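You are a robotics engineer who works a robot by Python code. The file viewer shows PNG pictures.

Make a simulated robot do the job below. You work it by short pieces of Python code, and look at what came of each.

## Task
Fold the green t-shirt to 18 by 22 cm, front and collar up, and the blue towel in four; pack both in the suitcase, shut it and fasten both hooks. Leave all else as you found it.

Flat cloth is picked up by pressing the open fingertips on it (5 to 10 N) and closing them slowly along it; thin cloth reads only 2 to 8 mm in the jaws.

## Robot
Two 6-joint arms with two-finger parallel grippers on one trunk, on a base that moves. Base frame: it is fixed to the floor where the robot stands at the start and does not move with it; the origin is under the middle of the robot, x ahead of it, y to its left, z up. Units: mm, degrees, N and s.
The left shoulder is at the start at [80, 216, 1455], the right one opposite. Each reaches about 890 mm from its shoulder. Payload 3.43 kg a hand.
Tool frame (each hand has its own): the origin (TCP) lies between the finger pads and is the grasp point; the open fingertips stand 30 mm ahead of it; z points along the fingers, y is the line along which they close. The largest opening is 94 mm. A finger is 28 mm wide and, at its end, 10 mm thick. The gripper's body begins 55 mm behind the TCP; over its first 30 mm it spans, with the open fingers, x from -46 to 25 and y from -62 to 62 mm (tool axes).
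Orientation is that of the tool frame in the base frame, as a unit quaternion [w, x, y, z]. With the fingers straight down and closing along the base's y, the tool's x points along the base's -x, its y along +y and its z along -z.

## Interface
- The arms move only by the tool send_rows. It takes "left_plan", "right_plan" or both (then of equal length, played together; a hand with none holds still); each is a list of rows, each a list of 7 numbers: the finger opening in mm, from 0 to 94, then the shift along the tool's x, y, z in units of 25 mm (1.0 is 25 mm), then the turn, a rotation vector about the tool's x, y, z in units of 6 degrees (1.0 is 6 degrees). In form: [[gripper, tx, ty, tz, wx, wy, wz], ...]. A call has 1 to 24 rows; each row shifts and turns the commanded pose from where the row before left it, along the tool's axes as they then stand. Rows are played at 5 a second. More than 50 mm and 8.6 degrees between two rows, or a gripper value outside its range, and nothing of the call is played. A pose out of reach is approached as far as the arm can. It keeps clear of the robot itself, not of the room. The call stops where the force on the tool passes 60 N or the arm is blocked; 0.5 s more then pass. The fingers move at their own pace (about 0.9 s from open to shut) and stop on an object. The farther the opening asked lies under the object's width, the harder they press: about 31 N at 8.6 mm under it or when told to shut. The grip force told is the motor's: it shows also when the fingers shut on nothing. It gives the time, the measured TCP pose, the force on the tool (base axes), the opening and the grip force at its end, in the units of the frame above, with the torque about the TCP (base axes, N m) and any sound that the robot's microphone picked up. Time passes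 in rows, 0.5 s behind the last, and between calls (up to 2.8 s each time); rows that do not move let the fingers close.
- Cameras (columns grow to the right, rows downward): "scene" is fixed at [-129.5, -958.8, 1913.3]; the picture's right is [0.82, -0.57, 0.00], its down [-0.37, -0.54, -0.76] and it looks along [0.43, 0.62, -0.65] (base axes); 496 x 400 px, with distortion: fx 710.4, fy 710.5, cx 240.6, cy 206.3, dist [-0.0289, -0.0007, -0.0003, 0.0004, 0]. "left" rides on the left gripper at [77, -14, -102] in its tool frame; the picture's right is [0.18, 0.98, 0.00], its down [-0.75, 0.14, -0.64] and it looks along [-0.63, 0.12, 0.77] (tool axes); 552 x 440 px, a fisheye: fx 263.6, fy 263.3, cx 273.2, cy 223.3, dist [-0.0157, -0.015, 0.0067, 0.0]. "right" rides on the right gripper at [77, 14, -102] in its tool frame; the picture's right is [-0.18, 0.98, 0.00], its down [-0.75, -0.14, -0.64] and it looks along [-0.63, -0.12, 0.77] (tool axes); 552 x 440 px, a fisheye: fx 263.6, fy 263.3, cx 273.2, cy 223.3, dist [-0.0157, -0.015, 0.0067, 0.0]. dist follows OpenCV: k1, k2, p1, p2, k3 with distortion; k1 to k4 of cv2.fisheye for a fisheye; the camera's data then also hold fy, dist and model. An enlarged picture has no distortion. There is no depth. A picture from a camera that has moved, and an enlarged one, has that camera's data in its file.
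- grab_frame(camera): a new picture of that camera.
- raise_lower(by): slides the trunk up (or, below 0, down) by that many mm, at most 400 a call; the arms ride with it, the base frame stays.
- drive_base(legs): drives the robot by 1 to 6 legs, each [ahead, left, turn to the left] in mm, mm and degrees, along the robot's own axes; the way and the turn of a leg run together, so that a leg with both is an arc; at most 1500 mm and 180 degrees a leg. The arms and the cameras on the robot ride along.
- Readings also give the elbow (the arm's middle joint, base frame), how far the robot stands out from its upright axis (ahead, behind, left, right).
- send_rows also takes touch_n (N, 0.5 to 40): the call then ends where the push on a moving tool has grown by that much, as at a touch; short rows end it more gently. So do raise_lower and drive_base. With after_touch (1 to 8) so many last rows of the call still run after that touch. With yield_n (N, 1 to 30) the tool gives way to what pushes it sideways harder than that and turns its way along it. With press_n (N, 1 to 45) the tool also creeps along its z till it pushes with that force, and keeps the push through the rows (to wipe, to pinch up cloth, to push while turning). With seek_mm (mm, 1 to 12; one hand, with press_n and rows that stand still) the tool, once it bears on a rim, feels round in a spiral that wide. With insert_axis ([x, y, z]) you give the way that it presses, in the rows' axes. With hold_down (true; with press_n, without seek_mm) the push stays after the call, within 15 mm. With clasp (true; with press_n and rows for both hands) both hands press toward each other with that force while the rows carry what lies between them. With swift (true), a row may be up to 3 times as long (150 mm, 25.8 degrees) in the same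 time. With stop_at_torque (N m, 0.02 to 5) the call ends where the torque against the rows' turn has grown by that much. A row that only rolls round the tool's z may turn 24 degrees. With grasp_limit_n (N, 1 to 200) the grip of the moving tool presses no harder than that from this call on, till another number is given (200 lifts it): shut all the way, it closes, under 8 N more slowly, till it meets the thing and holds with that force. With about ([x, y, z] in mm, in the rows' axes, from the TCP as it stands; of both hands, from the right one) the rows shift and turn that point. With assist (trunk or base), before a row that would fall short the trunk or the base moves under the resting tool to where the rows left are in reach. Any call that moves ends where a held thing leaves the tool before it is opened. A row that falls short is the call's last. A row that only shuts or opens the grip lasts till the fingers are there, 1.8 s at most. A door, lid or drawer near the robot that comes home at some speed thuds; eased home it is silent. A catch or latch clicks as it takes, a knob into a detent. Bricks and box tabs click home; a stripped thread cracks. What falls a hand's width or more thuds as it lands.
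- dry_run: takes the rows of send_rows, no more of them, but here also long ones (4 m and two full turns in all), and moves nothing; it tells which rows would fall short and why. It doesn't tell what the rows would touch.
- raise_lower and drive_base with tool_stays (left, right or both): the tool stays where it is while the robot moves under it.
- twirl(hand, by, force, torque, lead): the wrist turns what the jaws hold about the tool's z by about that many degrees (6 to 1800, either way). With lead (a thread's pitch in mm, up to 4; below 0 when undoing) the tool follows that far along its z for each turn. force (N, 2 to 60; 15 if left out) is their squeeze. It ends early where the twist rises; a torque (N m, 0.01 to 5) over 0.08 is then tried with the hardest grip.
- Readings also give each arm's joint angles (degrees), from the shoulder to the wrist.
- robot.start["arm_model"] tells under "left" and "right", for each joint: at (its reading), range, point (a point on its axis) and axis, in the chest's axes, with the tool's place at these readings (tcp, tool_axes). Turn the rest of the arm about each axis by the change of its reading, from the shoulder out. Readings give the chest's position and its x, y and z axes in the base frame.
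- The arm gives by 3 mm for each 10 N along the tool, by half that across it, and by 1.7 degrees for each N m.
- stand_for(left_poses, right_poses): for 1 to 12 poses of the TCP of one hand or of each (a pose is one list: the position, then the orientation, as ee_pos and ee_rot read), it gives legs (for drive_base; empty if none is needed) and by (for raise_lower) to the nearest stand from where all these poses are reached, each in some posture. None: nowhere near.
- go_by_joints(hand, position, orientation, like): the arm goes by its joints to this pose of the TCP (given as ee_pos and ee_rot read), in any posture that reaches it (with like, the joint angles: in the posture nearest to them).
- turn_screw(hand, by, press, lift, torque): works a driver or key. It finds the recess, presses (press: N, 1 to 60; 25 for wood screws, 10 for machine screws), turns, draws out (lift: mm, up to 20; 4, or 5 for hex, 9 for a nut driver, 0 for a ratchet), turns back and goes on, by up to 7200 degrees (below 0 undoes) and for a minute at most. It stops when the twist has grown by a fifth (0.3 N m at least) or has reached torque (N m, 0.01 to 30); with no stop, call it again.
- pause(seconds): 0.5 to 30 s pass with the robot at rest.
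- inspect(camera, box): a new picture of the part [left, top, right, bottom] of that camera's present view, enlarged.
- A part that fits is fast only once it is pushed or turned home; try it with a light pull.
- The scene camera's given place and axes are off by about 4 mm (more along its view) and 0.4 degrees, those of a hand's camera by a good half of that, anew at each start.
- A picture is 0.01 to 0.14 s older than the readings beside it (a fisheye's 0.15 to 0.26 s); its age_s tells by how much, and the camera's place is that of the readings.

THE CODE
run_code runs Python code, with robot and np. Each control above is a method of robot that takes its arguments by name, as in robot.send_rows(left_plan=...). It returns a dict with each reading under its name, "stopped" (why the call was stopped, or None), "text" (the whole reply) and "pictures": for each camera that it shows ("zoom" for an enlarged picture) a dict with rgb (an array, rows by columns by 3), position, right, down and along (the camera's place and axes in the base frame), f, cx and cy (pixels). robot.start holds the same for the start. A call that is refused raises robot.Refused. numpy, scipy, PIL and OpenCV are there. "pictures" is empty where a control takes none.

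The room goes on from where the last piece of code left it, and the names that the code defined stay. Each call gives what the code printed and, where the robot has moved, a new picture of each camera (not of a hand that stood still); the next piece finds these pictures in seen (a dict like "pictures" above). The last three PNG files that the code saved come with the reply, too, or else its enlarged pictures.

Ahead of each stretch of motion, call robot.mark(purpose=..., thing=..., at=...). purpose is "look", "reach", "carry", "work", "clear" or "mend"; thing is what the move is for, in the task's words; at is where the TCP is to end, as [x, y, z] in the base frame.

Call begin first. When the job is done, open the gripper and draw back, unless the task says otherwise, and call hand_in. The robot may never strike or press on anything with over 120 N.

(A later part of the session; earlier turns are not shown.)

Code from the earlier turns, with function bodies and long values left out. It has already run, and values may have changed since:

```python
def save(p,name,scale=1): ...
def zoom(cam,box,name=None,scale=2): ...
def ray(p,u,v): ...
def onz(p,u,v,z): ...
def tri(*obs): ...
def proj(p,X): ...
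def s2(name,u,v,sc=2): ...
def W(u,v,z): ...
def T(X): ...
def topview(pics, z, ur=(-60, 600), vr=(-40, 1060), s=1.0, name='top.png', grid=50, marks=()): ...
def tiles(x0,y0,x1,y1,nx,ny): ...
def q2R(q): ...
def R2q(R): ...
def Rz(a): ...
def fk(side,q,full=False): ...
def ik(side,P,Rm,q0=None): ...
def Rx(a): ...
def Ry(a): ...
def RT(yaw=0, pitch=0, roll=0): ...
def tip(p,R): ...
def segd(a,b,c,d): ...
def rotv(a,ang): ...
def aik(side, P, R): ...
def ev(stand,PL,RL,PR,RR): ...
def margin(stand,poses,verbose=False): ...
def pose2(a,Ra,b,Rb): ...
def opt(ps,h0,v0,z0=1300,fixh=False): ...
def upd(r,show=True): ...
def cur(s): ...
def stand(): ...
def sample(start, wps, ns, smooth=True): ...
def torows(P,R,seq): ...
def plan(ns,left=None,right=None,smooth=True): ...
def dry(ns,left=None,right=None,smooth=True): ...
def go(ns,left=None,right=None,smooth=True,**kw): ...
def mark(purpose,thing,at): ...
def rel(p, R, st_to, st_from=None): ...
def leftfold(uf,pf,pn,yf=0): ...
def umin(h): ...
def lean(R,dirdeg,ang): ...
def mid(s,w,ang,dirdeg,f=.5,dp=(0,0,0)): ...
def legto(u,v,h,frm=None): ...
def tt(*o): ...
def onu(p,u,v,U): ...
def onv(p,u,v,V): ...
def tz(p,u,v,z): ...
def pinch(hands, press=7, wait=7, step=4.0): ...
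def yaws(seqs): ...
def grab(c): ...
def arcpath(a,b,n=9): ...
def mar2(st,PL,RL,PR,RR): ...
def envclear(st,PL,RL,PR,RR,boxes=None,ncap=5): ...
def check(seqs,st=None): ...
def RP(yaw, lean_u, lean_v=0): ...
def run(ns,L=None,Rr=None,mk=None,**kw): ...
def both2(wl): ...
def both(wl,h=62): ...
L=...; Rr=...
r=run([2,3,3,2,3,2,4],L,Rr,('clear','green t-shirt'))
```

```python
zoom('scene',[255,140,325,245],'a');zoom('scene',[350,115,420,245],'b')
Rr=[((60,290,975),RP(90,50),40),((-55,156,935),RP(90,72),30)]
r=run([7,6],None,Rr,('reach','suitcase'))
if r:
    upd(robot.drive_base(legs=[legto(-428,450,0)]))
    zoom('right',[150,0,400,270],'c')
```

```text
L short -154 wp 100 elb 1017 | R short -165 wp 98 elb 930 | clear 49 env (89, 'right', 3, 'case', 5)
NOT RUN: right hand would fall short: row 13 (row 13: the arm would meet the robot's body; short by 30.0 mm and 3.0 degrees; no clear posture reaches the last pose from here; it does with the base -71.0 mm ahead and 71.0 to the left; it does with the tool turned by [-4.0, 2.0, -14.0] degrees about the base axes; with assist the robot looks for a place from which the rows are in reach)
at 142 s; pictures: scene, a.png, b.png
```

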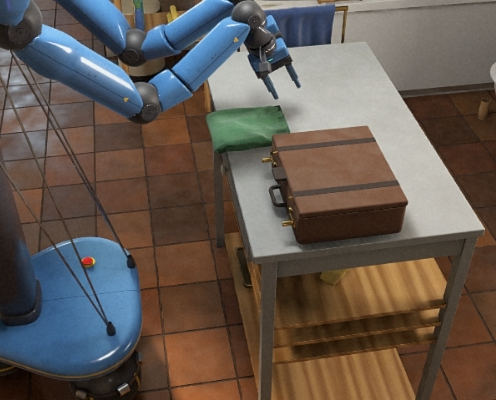

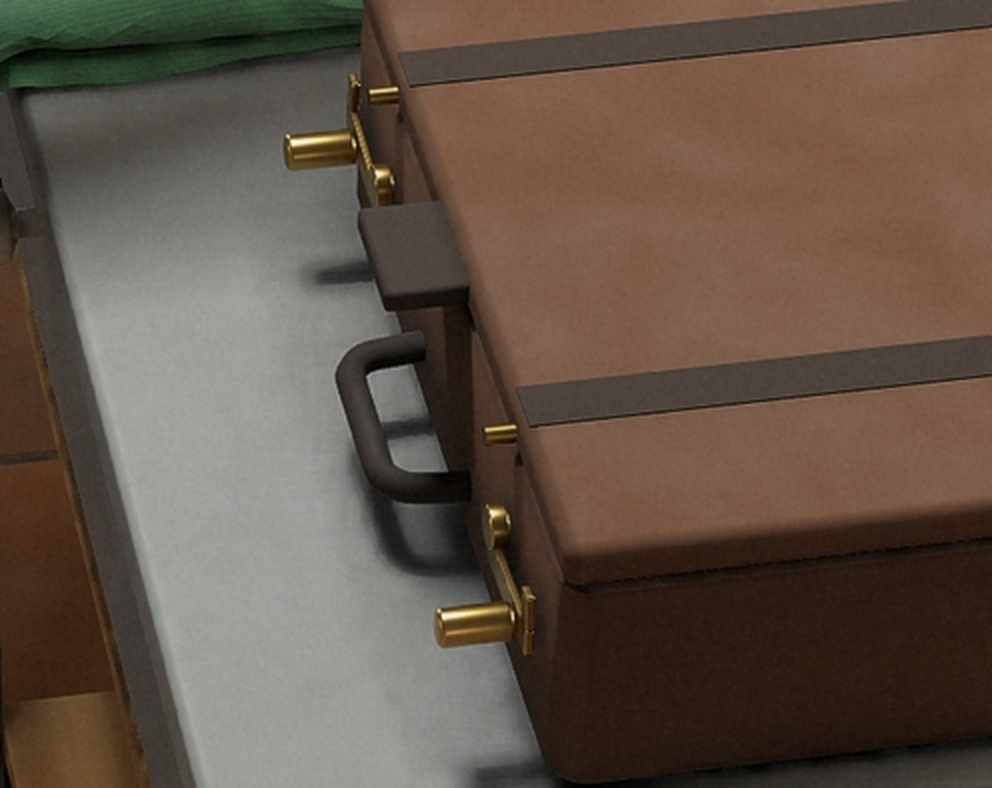

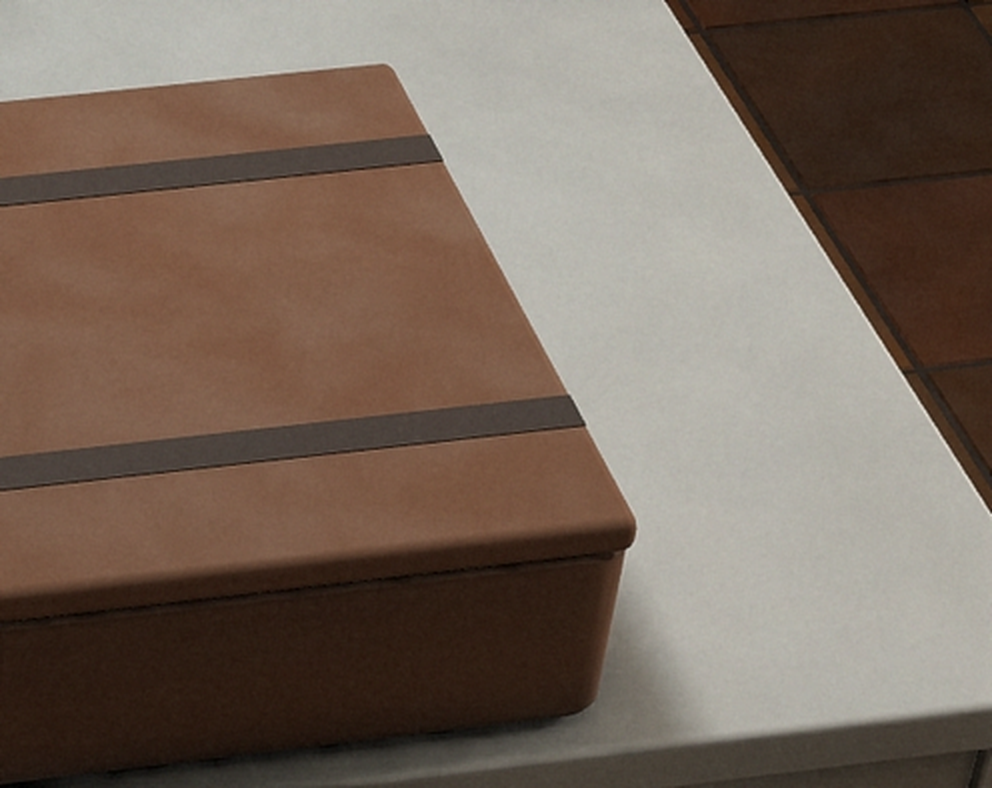

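```python
SD=(-438,385,0,stand()[3])
w=rel((35,156,928),RP(90,72),SD);print(w[0])
Rr=[((70,320,972),RP(90,48),40),(w[0],w[1],30)]
r=run([5,5],None,Rr,('reach','suitcase'))
if r:
    upd(robot.drive_base(legs=[legto(*SD[:3])]))
    zoom('right',[150,0,400,270],'c')
```

```text
[-43.6 225.2 928. ]
L short -154 wp 100 elb 1017 | R short -173 wp 98 elb 930 | clear 54 env (91, 'right', 3, 'case', 4)
stopped: None | t 145.3
  left tip [169.6 552.5 960.6] z [0.44, -0.0, -0.9] y [0.9, 0.0, 0.44] F [ 3.5  1.7 -1.6] op 51.6 gf 0.0
  right tip [-43.4 225.5 927.9] z [0.95, -0.0, -0.31] y [-0.31, 0.0, -0.95] F [1.3 1.3 2.2] op 28.8 gf 0.0
  stand [-515.4  456.7   -0.3 1294.1]
   {"right joints allow a turn about the tool's z of": [270.0, -70.0]}
  # right joints allow a turn about the tool's z of: [270.0, -70.0]
stopped: None | t 147.1
  left tip [249.3 482.4 959.9] z [0.44, 0.0, -0.9] y [0.9, 0.0, 0.44] F [ 1.4  1.4 -1.6] op 51.6 gf 0.0
  right tip [ 37.7 154.7 927.2] z [0.95, -0.0, -0.31] y [-0.31, -0.0, -0.95] F [0.4 1.1 3.7] op 28.8 gf 0.1
  stand [-434.6  392.3   -0.1 1294.1]
at 147 s; pictures: scene, right, left, c.png
```

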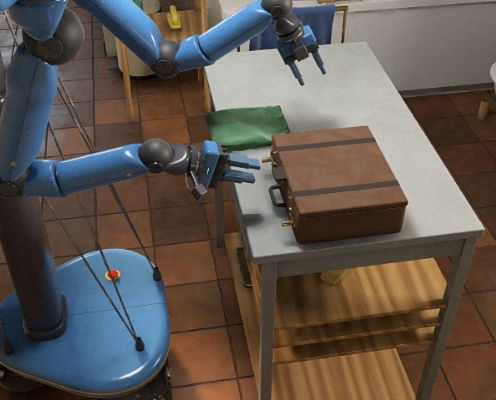

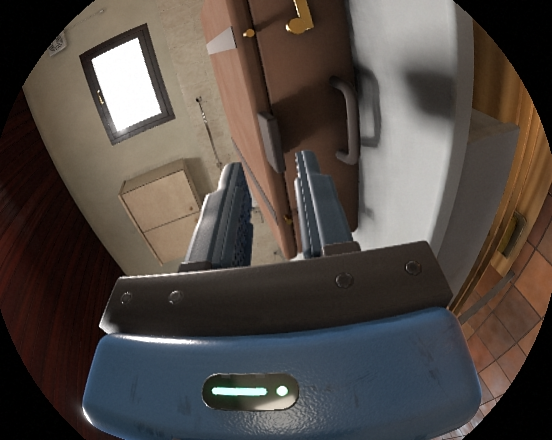

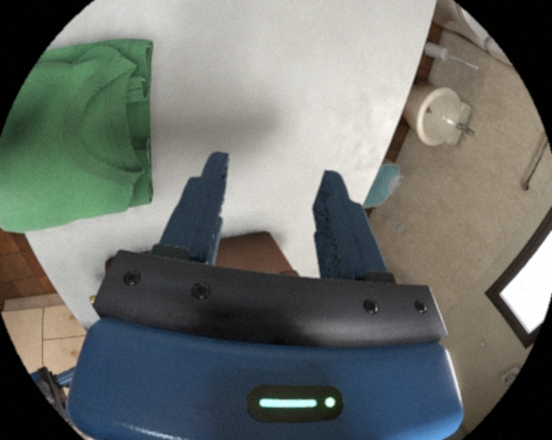

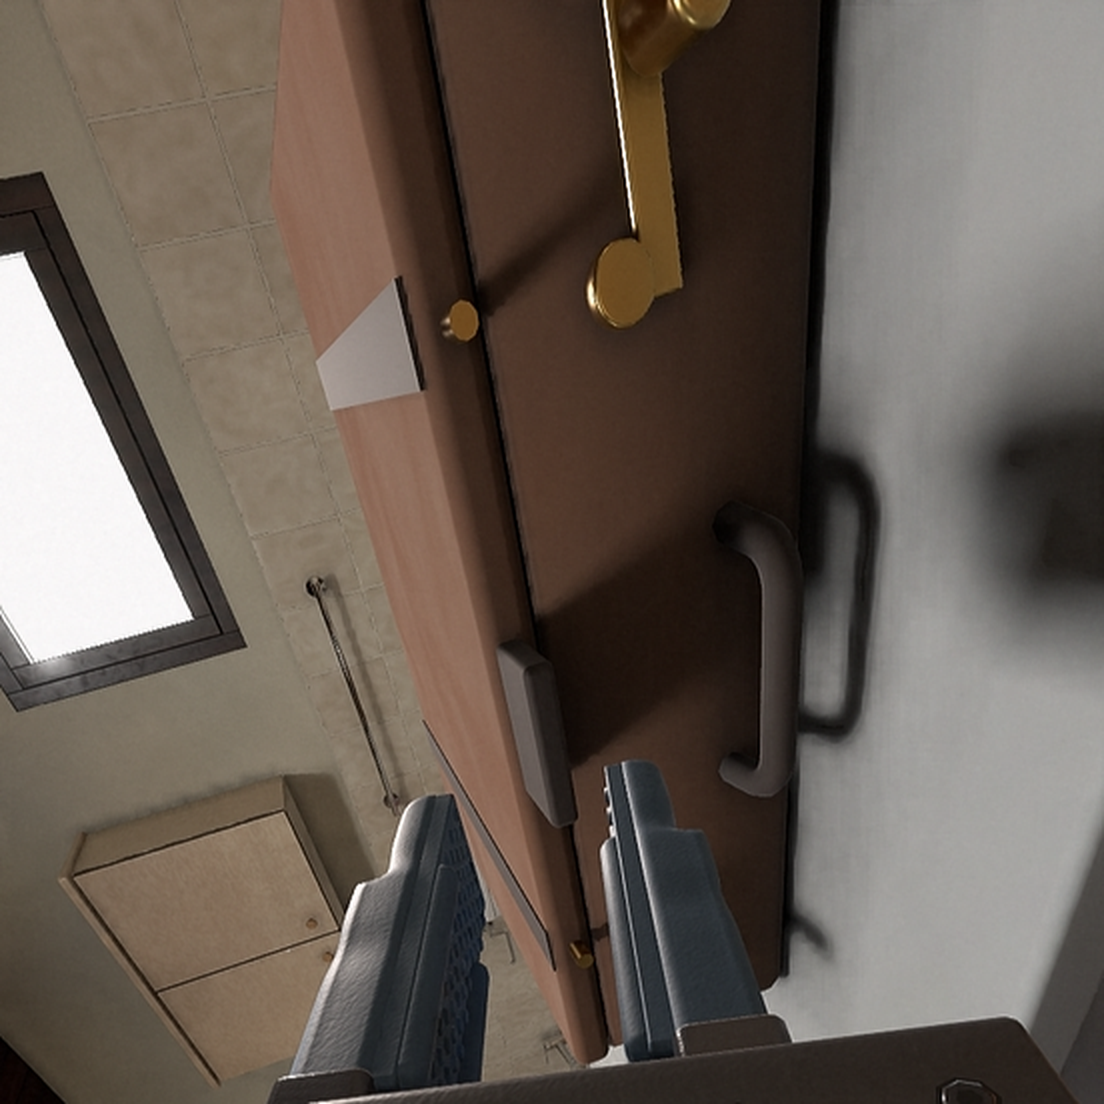

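```python
print('tab R top',tt(s2('c',527,670),s2('a',384,298)))
print('tab R bot',tt(s2('c',552,662),s2('a',386,310)))
print('tab L top',tt(s2('c',556,825),s2('a',359,211)))
print('tab root R',tt(s2('c',499,650),s2('a',468,288)))
print('pinR',tt(s2('c',463,321),s2('a',486,435)))
print('pinL',tt(s2('c',584,957),s2('a',371,96)))
print('pivR',tt(s2('c',622,282),s2('a',490,526)))
print('strap R front',tt(s2('c',399,277),s2('a',529,427)),tt(s2('c',420,390),s2('a',517,388)))
print('strap R back',tt(s2('c',317,362),s2('b',586,425)),tt(s2('c',333,410),s2('b',570,395)))
zoom('left',[210,220,310,290],'d')
for z in (905,908,918,921): print(z,tz(*s2('b',633,548),z),tz(*s2('b',586,425),z),tz(*s2('b',442,160),z),tz(*s2('b',390,66),z))
topview([grab('left')],828,ur=(-50,300),vr=(300,650),s=2.6,name='top2.png',grid=25);
```

```text
tab R top (array([ 71.5, 131.3, 915.5]), [2.1, 2.1])
tab R bot (array([ 72.4, 131.8, 909.6]), [2.7, 2.7])
tab L top (array([ 72.8, 173. , 915.8]), [2.8, 2.8])
tab root R (array([ 97.5, 132.5, 915.3]), [1.9, 1.9])
pinR (array([ 88.9,  69.9, 910.4]), [1.9, 1.9])
pinL (array([ 90.3, 235.6, 911.1]), [3.6, 3.6])
pivR (array([ 91.3,  69.3, 875.7]), [1.7, 1.7])
strap R front (array([ 99.3,  61.1, 919. ]), [2.1, 2.1]) (array([ 99.8,  78.4, 919.8]), [2.0, 2.0])
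strap R back (array([339.2,  59.7, 919.6]), [3.1, 3.1]) (array([339.4,  77.6, 919.2]), [3.5, 3.5])
905 [342.1  11.2 905. ] [349.   81.5 905. ] [348.5 253.6 905. ] [348.  321.5 905. ]
908 [340.5   7.9 908. ] [347.3  78.  908. ] [346.8 249.6 908. ] [346.3 317.3 908. ]
918 [335.  -3. 918.] [341.7  66.4 918. ] [341.3 236.3 918. ] [340.7 303.4 918. ]
921 [333.3  -6.2 921. ] [340.1  62.9 921. ] [339.6 232.3 921. ] [339.  299.2 921. ]
at 147 s; pictures: d.png, top2.png
```

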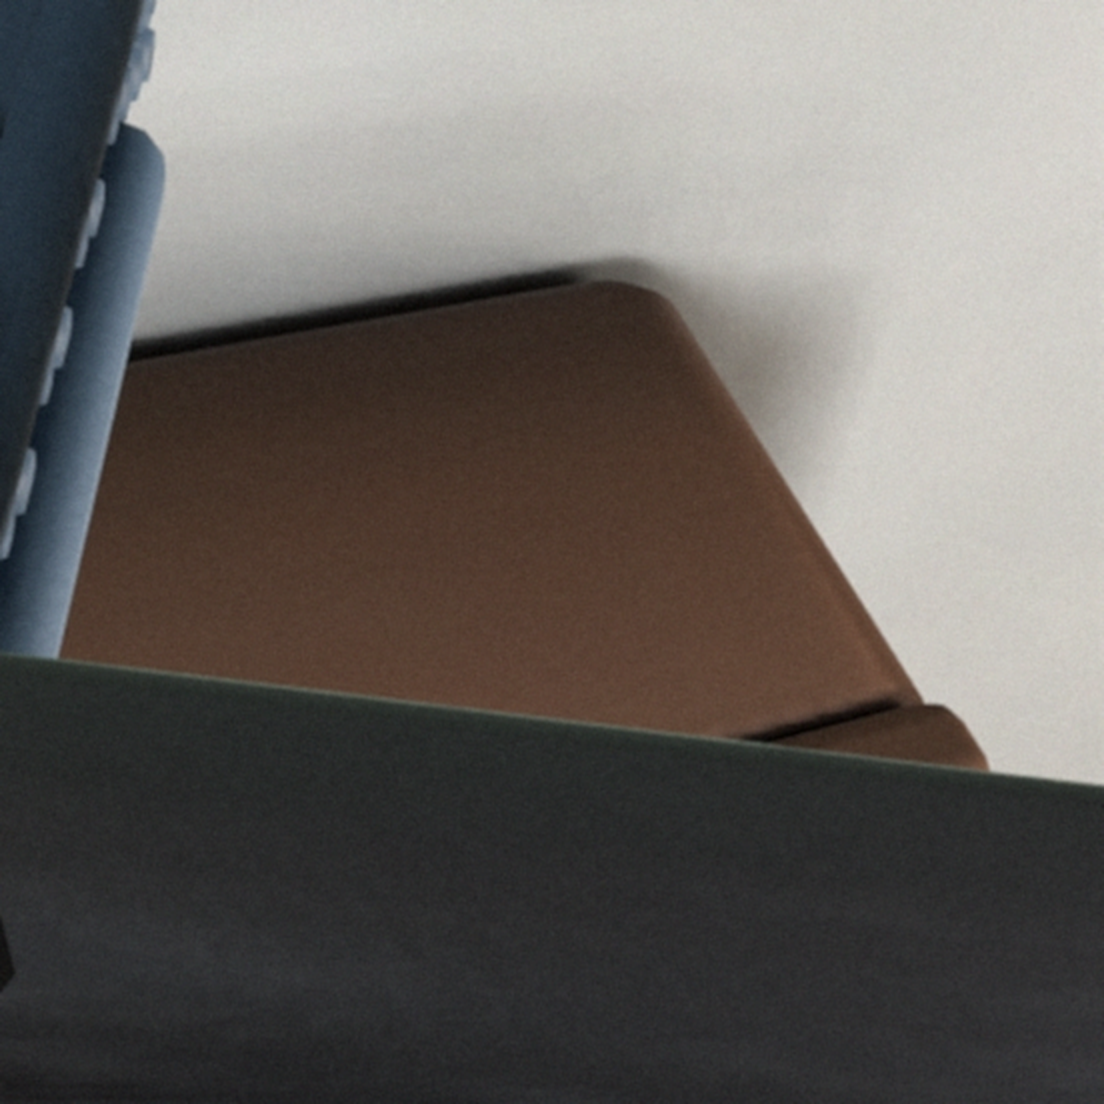

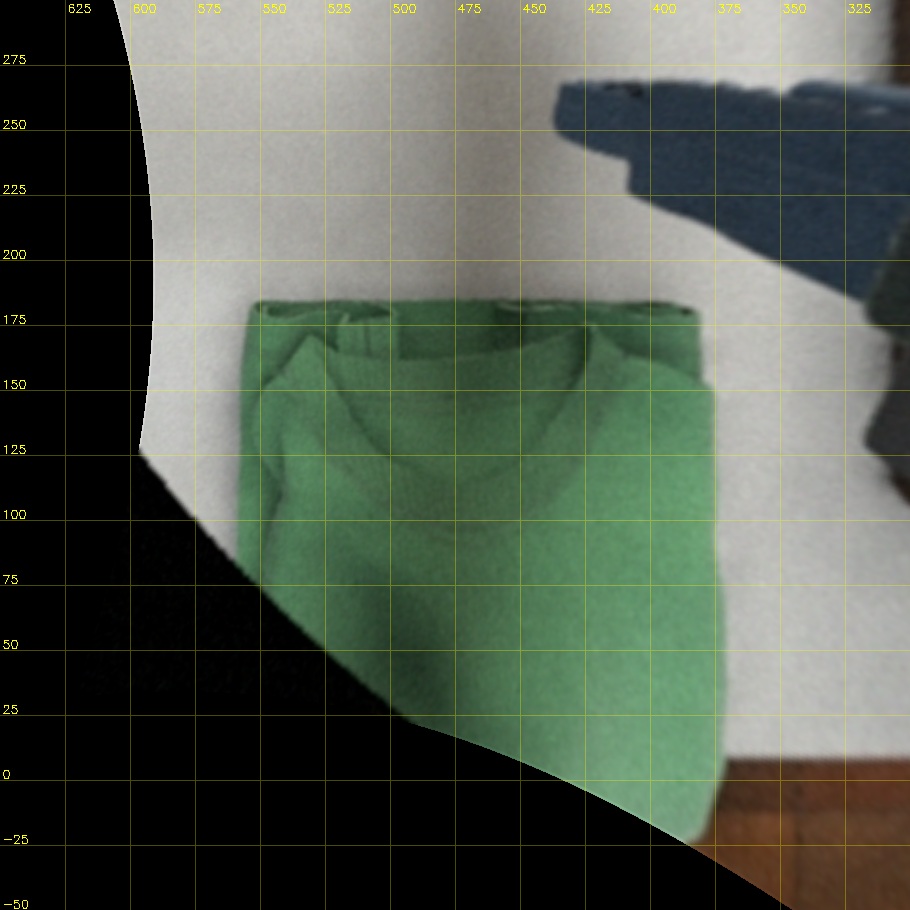

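```python
HG=np.array([340.,904.]);TV=152.5
def lidpose(al,depth,pitch,op,off=0):
    a=np.radians(al);x=depth-HG[0];y=912.5+off-HG[1]
    return ((HG[0]+x*np.cos(a)+y*np.sin(a),TV,HG[1]-x*np.sin(a)+y*np.cos(a)),RP(90,pitch),op)
Rr=[((65,TV,916),RP(90,78),26),lidpose(0,91,80,22)]
r=run([2,3],None,Rr,('reach','suitcase'))
zoom('right',[170,60,370,260],'c')
Rr=[lidpose(al,d,p,22) for al,d,p in((3,91,79),(12,91,73),(24,91,66),(36,90,59),(48,90,52),(60,89,45))]
r=run([2,3,3,3,3,3],None,Rr,('work','suitcase'))
zoom('right',[170,60,370,260],'d');zoom('scene',[240,20,420,250],'e')
```

```text
L short -153 wp 100 elb 1017 | R short -281 wp 27 elb 945 | clear 290 env (36, 'right', 3, 'table', 5)
stopped: None | t 148.5
  left tip [248.6 483.5 960.5] z [0.44, 0.0, -0.9] y [0.9, 0.0, 0.44] F [0.3 0.6 0. ] op 51.6 gf 0.1
  right tip [ 90.2 153.7 912.7] z [0.98, 0.0, -0.17] y [-0.17, 0.0, -0.98] F [0.6 2.9 1.2] op 21.8 gf 0.0
  stand [-434.6  392.4   -0.1 1294.1]
   {"right joints allow a turn about the tool's z of": [280.0, -60.0]}
  # right joints allow a turn about the tool's z of: [280.0, -60.0]
L short -154 wp 100 elb 1017 | R short -272 wp 109 elb 930 | clear 237 env (42, 'right', 3, 'table', 1)
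stopped: None | t 152.9
  left tip [248.8 483.6 960.3] z [0.44, 0.0, -0.9] y [0.9, 0.0, 0.44] F [ 0.2  0.5 -0.5] op 51.6 gf 0.0
  right tip [ 222.1  152.6 1126.3] z [0.71, 0.0, -0.71] y [-0.71, -0.0, -0.71] F [0.  1.7 1.2] op 21.8 gf 0.0
  stand [-434.6  392.4   -0.1 1294.1]
   {"right joints allow a turn about the tool's z of": [260.0, -80.0]}
  # right joints allow a turn about the tool's z of: [260.0, -80.0]
at 153 s; pictures: scene, right, c.png, d.png, e.png
```

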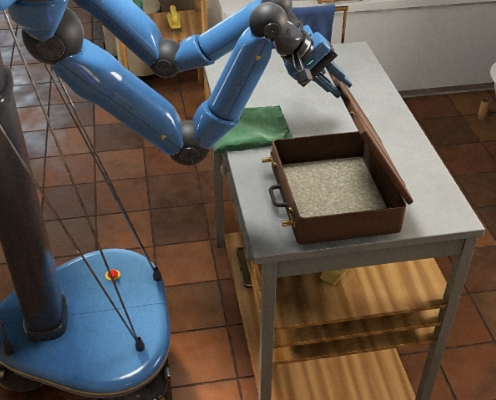

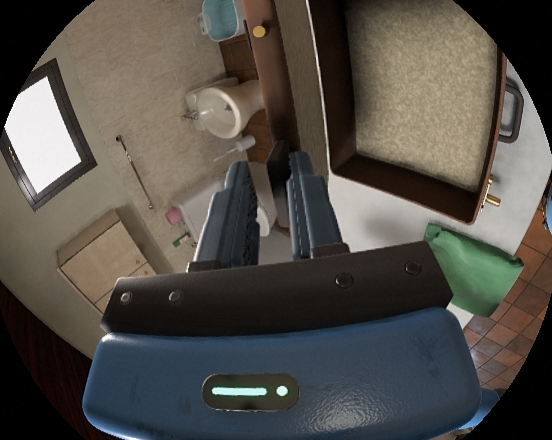

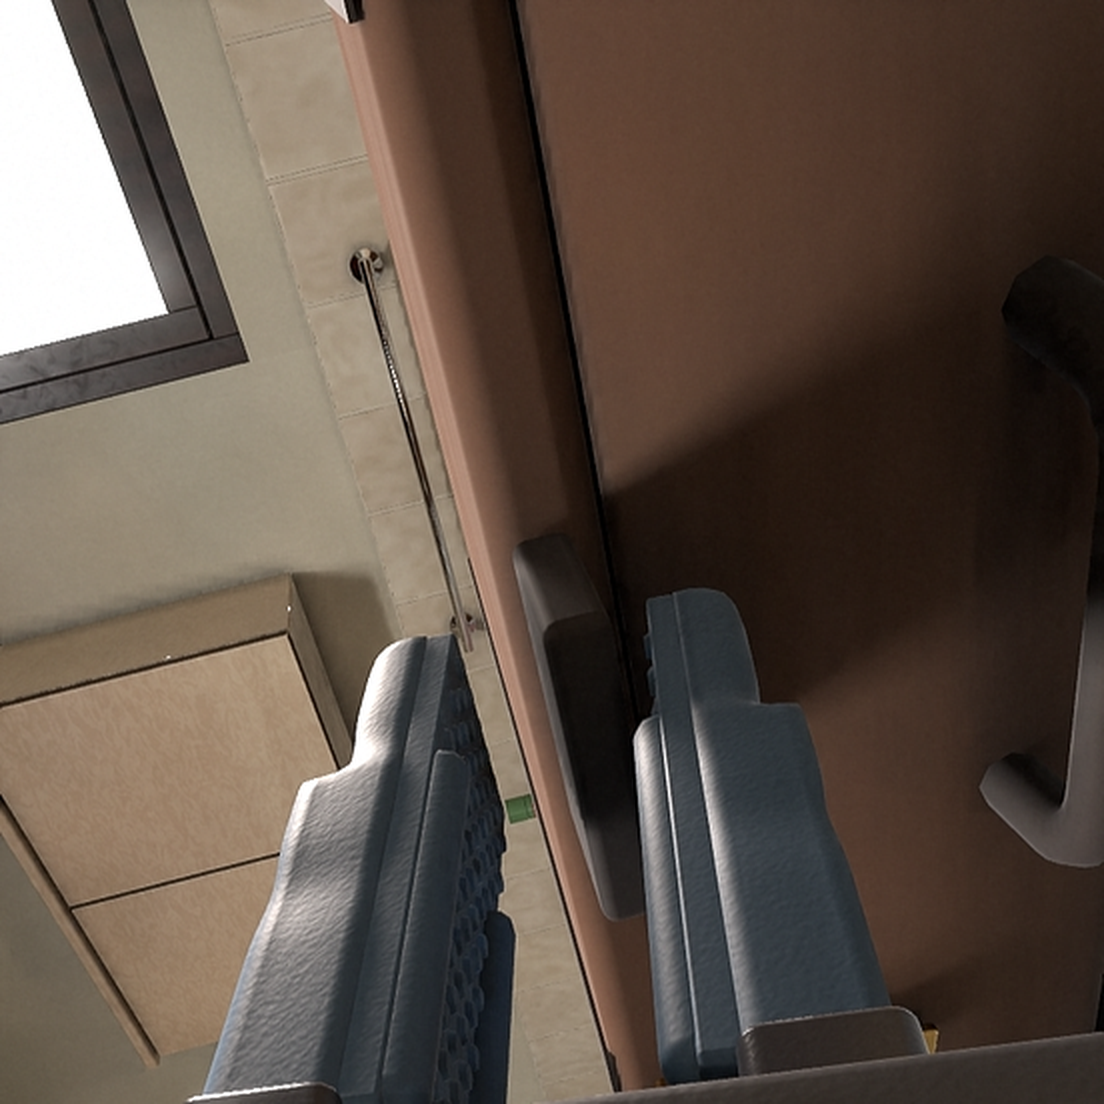

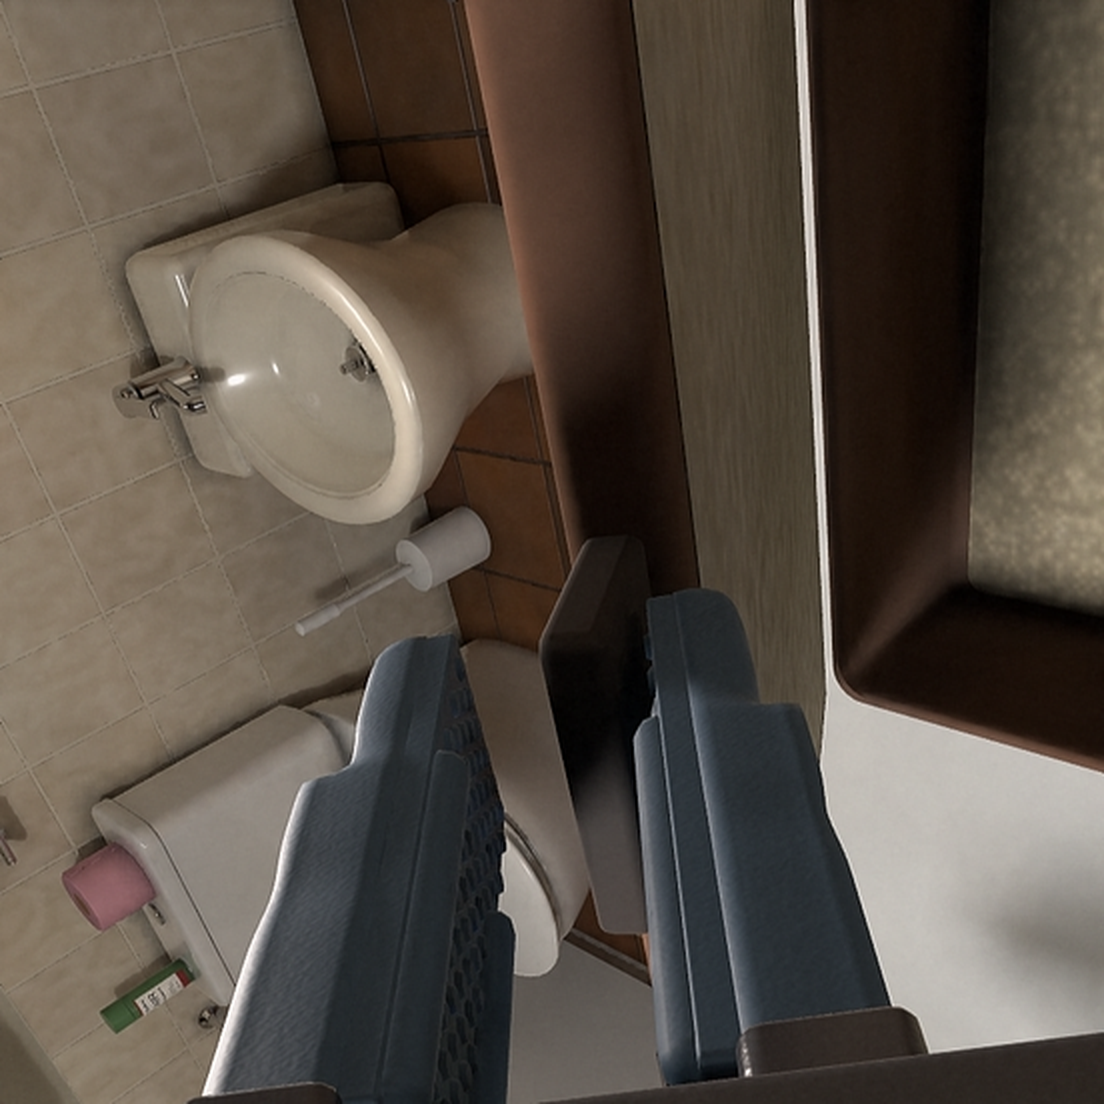

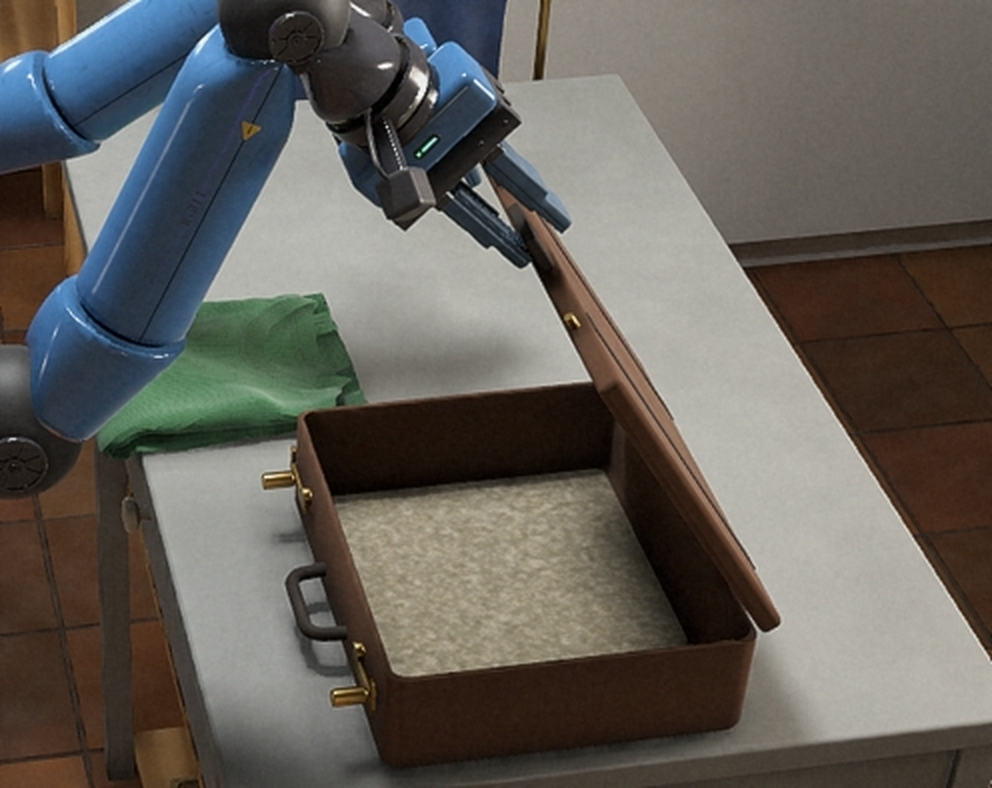

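```python
gr=seen['right']
print('pin',tt((gr,259.5,32),s2('e',568,319)))
print('tab end',tt(s2('d',545,645),s2('e',533,243)), onv(*s2('d',542,648),131.5),onv(*s2('d',590,540),132.5))
print('pin at v',onv(gr,259.5,32,70))
for pt in ((88.9,910.4),(72,915.5),(97.5,915.3)):
    for al in (57,58,59):
        a=np.radians(al);x=pt[0]-HG[0];y=pt[1]-HG[1];print(pt,al,np.round([HG[0]+x*np.cos(a)+y*np.sin(a),HG[1]-x*np.sin(a)+y*np.cos(a)],1))
topview([gr],904,ur=(50,400),vr=(-20,330),s=2.6,name='top.png',grid=25);
topview([gr],826,ur=(50,400),vr=(-20,330),s=2.6,name='top2.png',grid=25);
```

```text
pin (array([ 210. ,   70.1, 1122.2]), [1.4, 1.4])
tab end (array([ 203.1,  128.9, 1139.9]), [1.5, 1.5]) [ 206.9  131.5 1139.2] [ 223.4  132.5 1115.2]
pin at v [ 218.4   70.  1116.3]
(88.9, 910.4) 57 [ 208.6 1118.1]
(88.9, 910.4) 58 [ 212.4 1120.3]
(88.9, 910.4) 59 [ 216.2 1122.5]
(72, 915.5) 57 [ 203.7 1135. ]
(72, 915.5) 58 [ 207.7 1137.4]
(72, 915.5) 59 [ 211.8 1139.6]
(97.5, 915.3) 57 [ 217.4 1113.5]
(97.5, 915.3) 58 [ 221.1 1115.6]
(97.5, 915.3) 59 [ 224.8 1117.7]
at 153 s; pictures: top.png, top2.png
```

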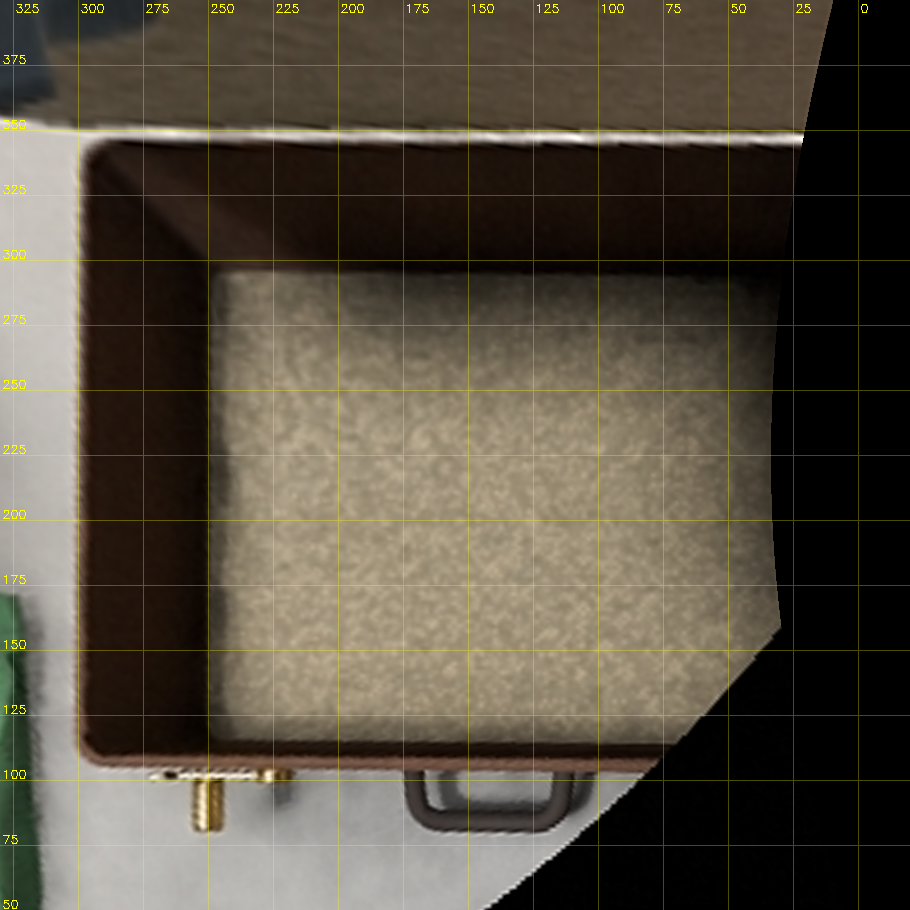

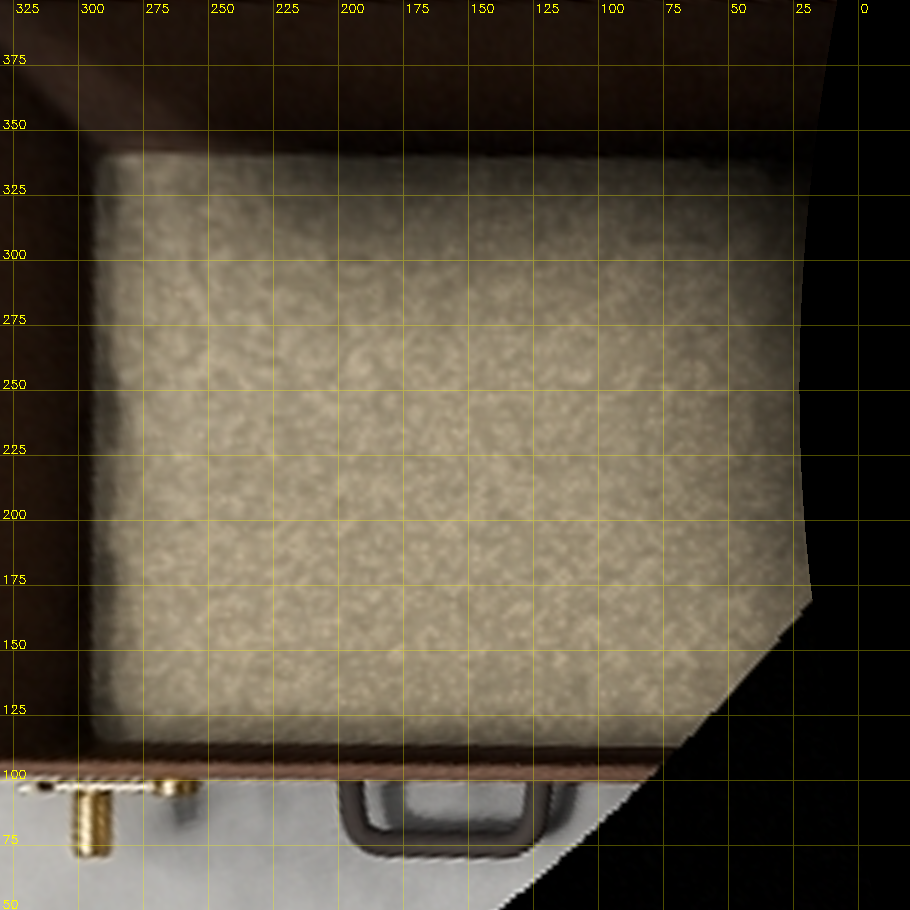

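```python
HG=np.array([341.,905.])
Rr=[lidpose(al,d,p,o,-1) for al,d,p,o in((72,89,38,22),(84,88,31,22),(92,88,27,25),(98,88,25,28))]
r=run([3,3,3,3],None,Rr,('work','suitcase'),touch_n=6) if False else run([3,3,3,3],None,Rr,('work','suitcase'))
zoom('right',[170,60,370,260],'d');zoom('scene',[300,10,460,240],'e')
```

```text
L short -154 wp 100 elb 1017 | R short -41 wp 112 elb 1039 | clear 239 env (134, 'right', 0, 'case', 2)
stopped: None | t 155.9
  left tip [248.4 483.5 960.5] z [0.44, 0.0, -0.9] y [0.9, 0.0, 0.44] F [ 0.5  0.2 -1.3] op 51.6 gf 0.1
  right tip [ 382.3  152.3 1155.3] z [0.42, 0.0, -0.91] y [-0.91, -0.0, -0.42] F [0.4 1.6 5.2] op 27.6 gf 0.2
  stand [-434.7  392.3   -0.1 1294.1]
   {"right joints allow a turn about the tool's z of": [260.0, -80.0]}
  # right joints allow a turn about the tool's z of: [260.0, -80.0]
at 156 s; pictures: scene, right, d.png, e.png
```

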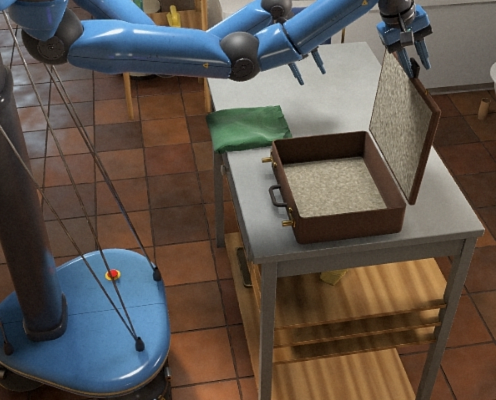

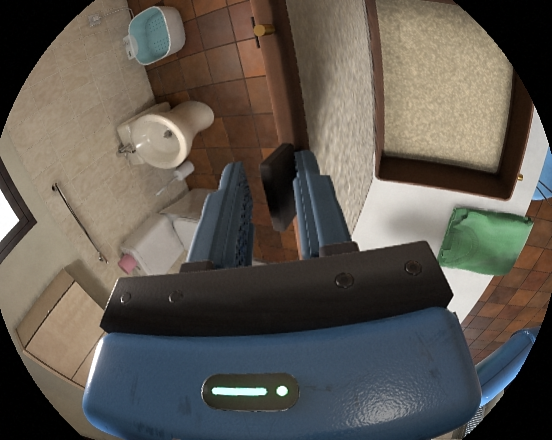

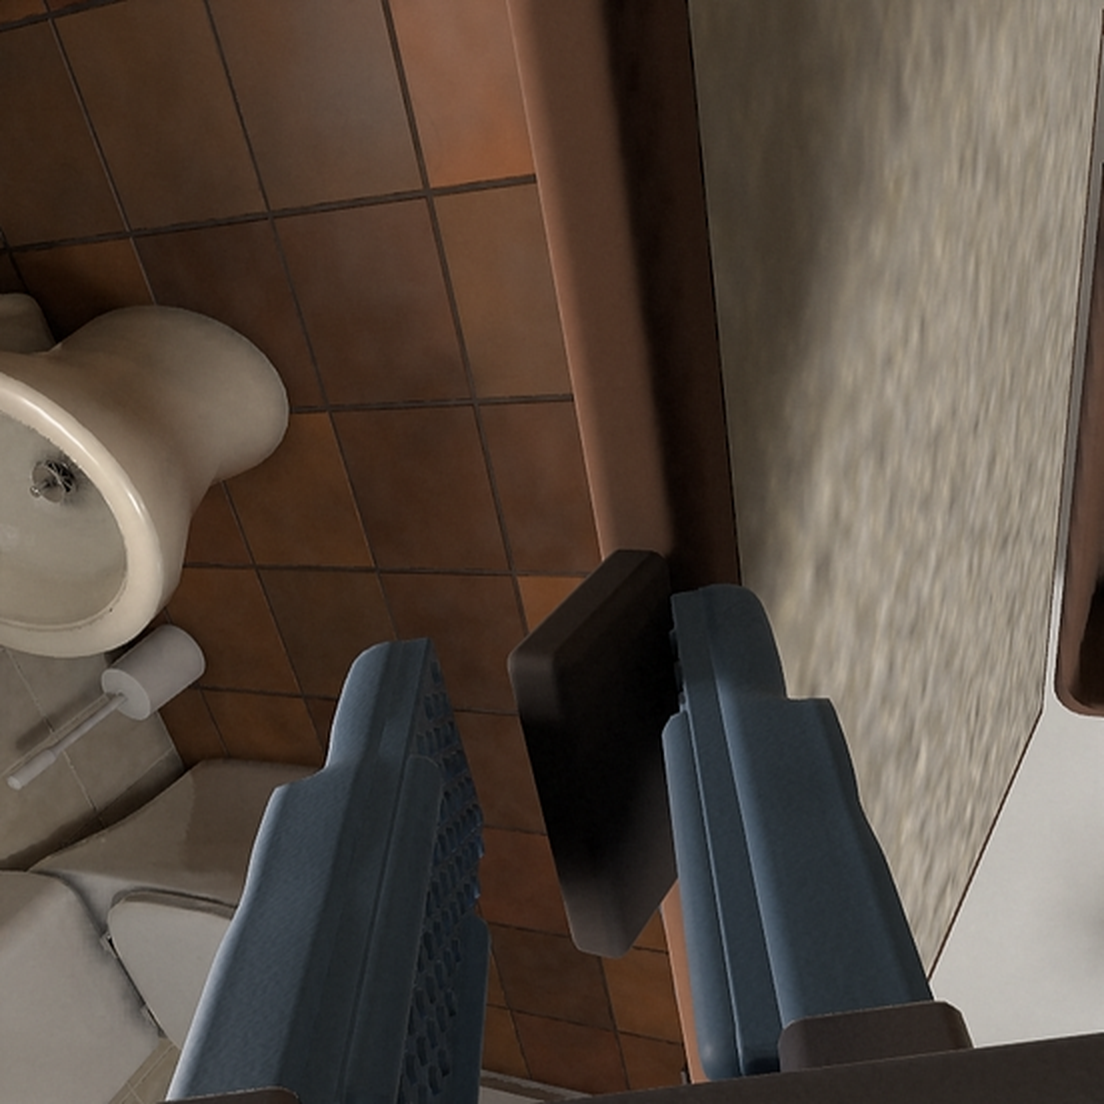

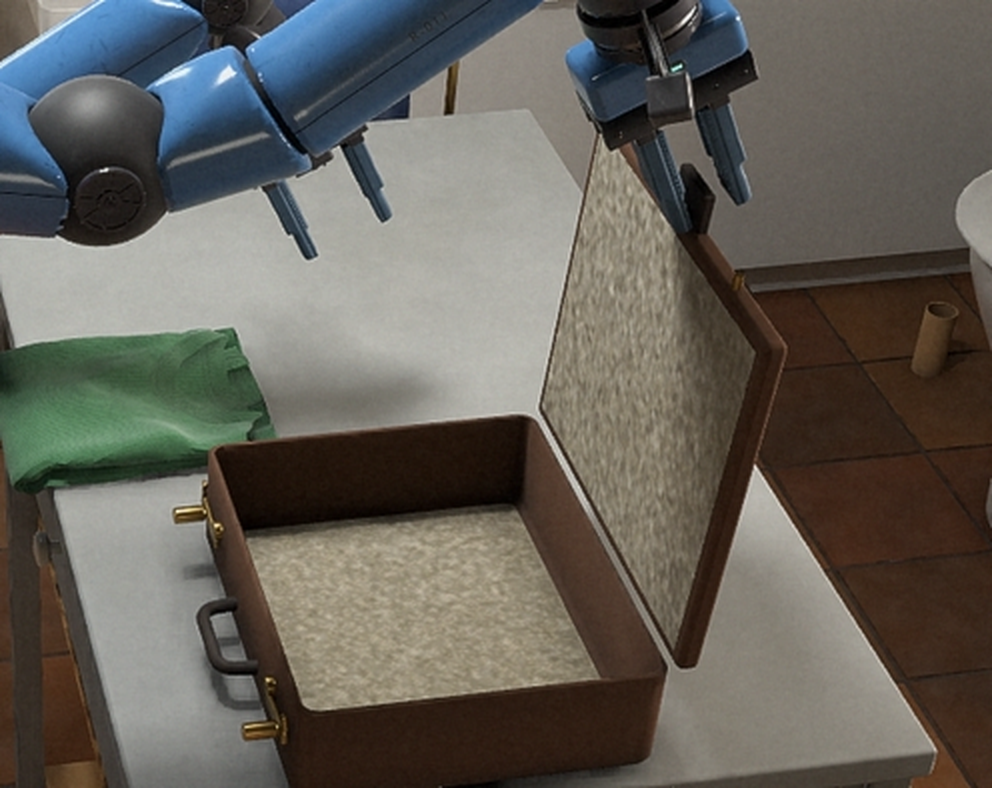

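```python
Rr=[lidpose(al,d,p,o,-1) for al,d,p,o in((101,85.5,25,32),(106,85,26,36))]
r=run([3,4],None,Rr,('work','suitcase'),touch_n=5)
zoom('right',[170,60,370,260],'d');zoom('scene',[300,10,460,240],'e')
```

```text
L short -154 wp 100 elb 1017 | R short -10 wp 98 elb 1225 | clear 244 env (170, 'left', 0, 'table', 1)
stopped: stopped in row 7 (right hand): the force on the tool changed by as much as was asked; the commanded pose now lies on the row's line, as far along as the tool got | t 158.3
  left tip [248.5 483.6 960.5] z [0.44, 0.0, -0.9] y [0.9, 0.0, 0.44] F [ 0.1  0.2 -1. ] op 51.6 gf 0.1
  right tip [ 417.8  152.  1153.3] z [0.44, -0.0, -0.9] y [-0.9, 0.0, -0.44] F [1.5 0.7 5. ] op 36.5 gf 0.0
  stand [-434.6  392.4   -0.1 1294. ]
   {"right joints allow a turn about the tool's z of": [260.0, -80.0], 'stopped in row 7 (right hand)': "the force on the tool changed by as much as was asked; the commanded pose now lies on the row's line, as far along as the tool got"}
  # right joints allow a turn about the tool's z of: [260.0, -80.0]
at 158 s; pictures: scene, right, d.png, e.png
```

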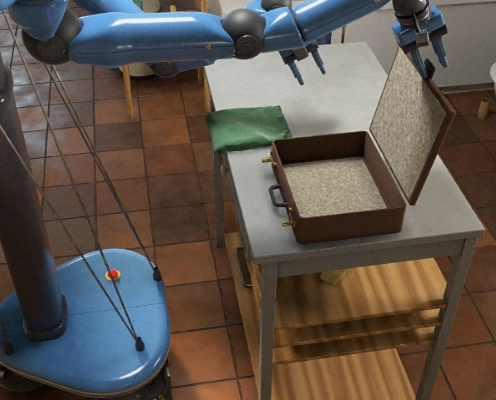

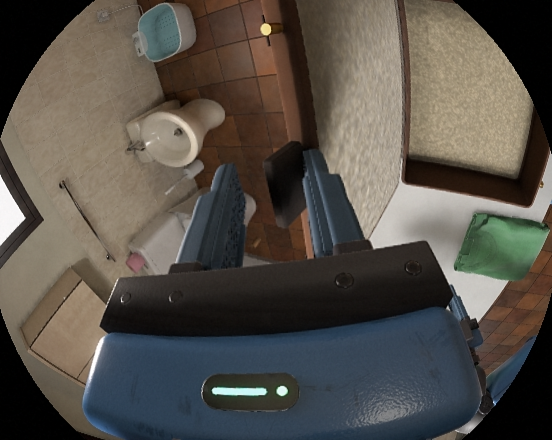

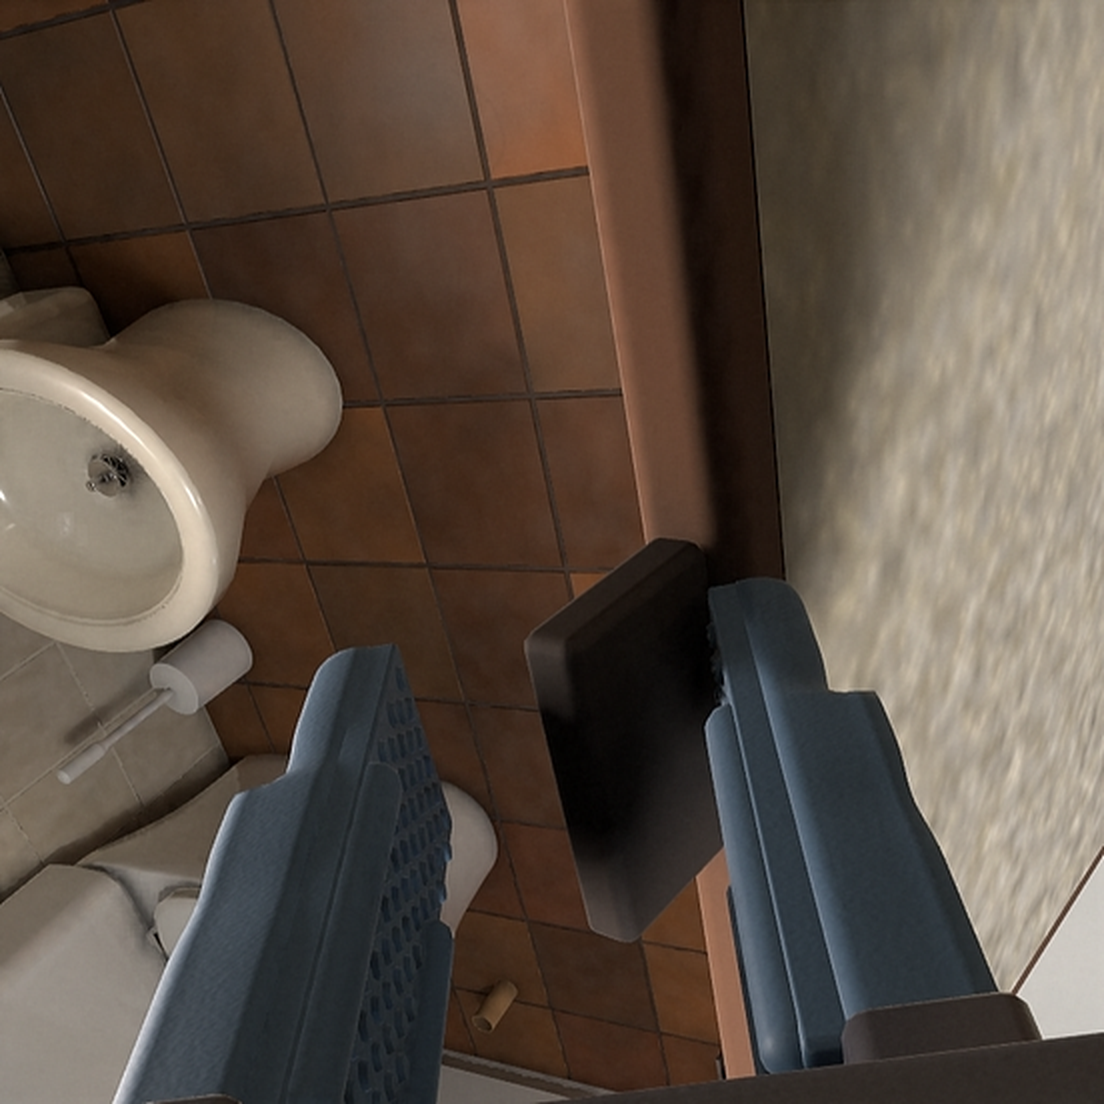

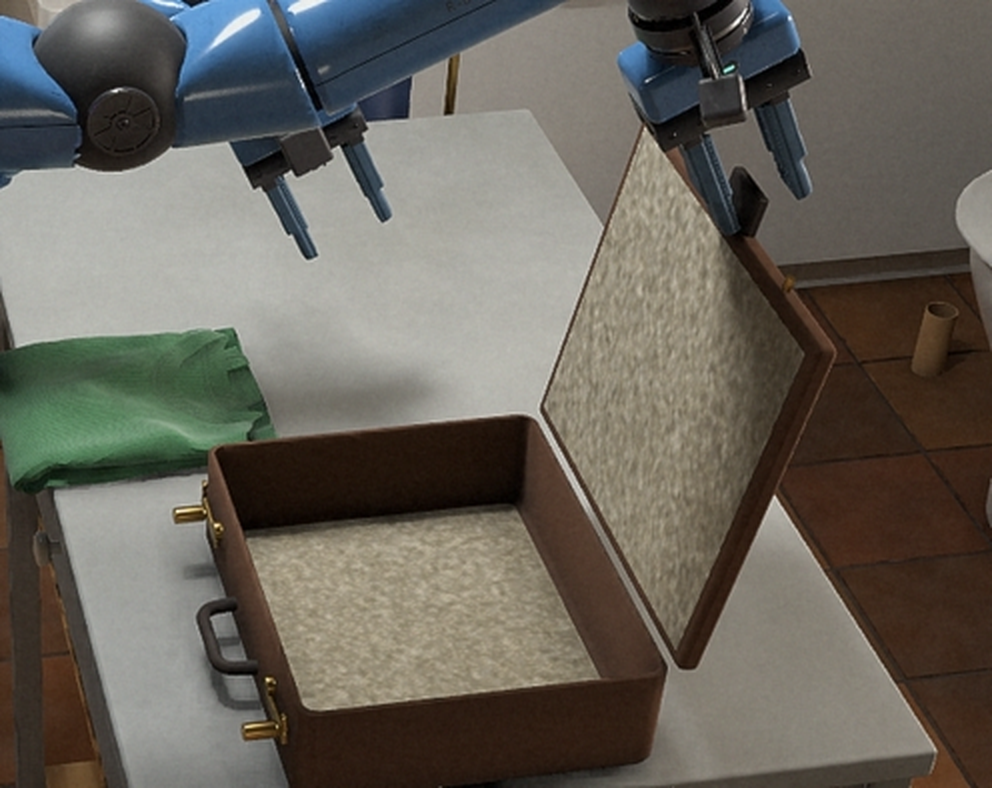

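```python
P,R=cur('right');tp=P+30*R[:,2]
p1=tp+4.5*R[:,1]+np.array([-1.5,0,3.5])
r=run([2,3],None,[(p1,R,28),(p1,R,28)],('clear','suitcase'))
zoom('right',[170,60,370,260],'d');
```

```text
L short -154 wp 100 elb 1017 | R short -15 wp 90 elb 1257 | clear 249 env (170, 'left', 0, 'table', 1)
stopped: None | t 159.3
  left tip [248.8 483.5 960.4] z [0.44, 0.0, -0.9] y [0.9, 0.0, 0.44] F [ 0.3  0.  -0.9] op 51.6 gf 0.2
  right tip [ 412.5  151.7 1153.2] z [0.44, -0.0, -0.9] y [-0.9, 0.0, -0.44] F [0.4 1.1 3.2] op 28.6 gf 0.1
  stand [-434.7  392.3   -0.1 1294.1]
   {'left_mean force': [0.38, -0.05, -0.86], 'right_mean force': [0.65, 0.85, 3.09], "right joints allow a turn about the tool's z of": [260.0, -80.0]}
  # left_mean force: [0.38, -0.05, -0.86]
  # right_mean force: [0.65, 0.85, 3.09]
  # right joints allow a turn about the tool's z of: [260.0, -80.0]
at 159 s; pictures: scene, right, d.png
```

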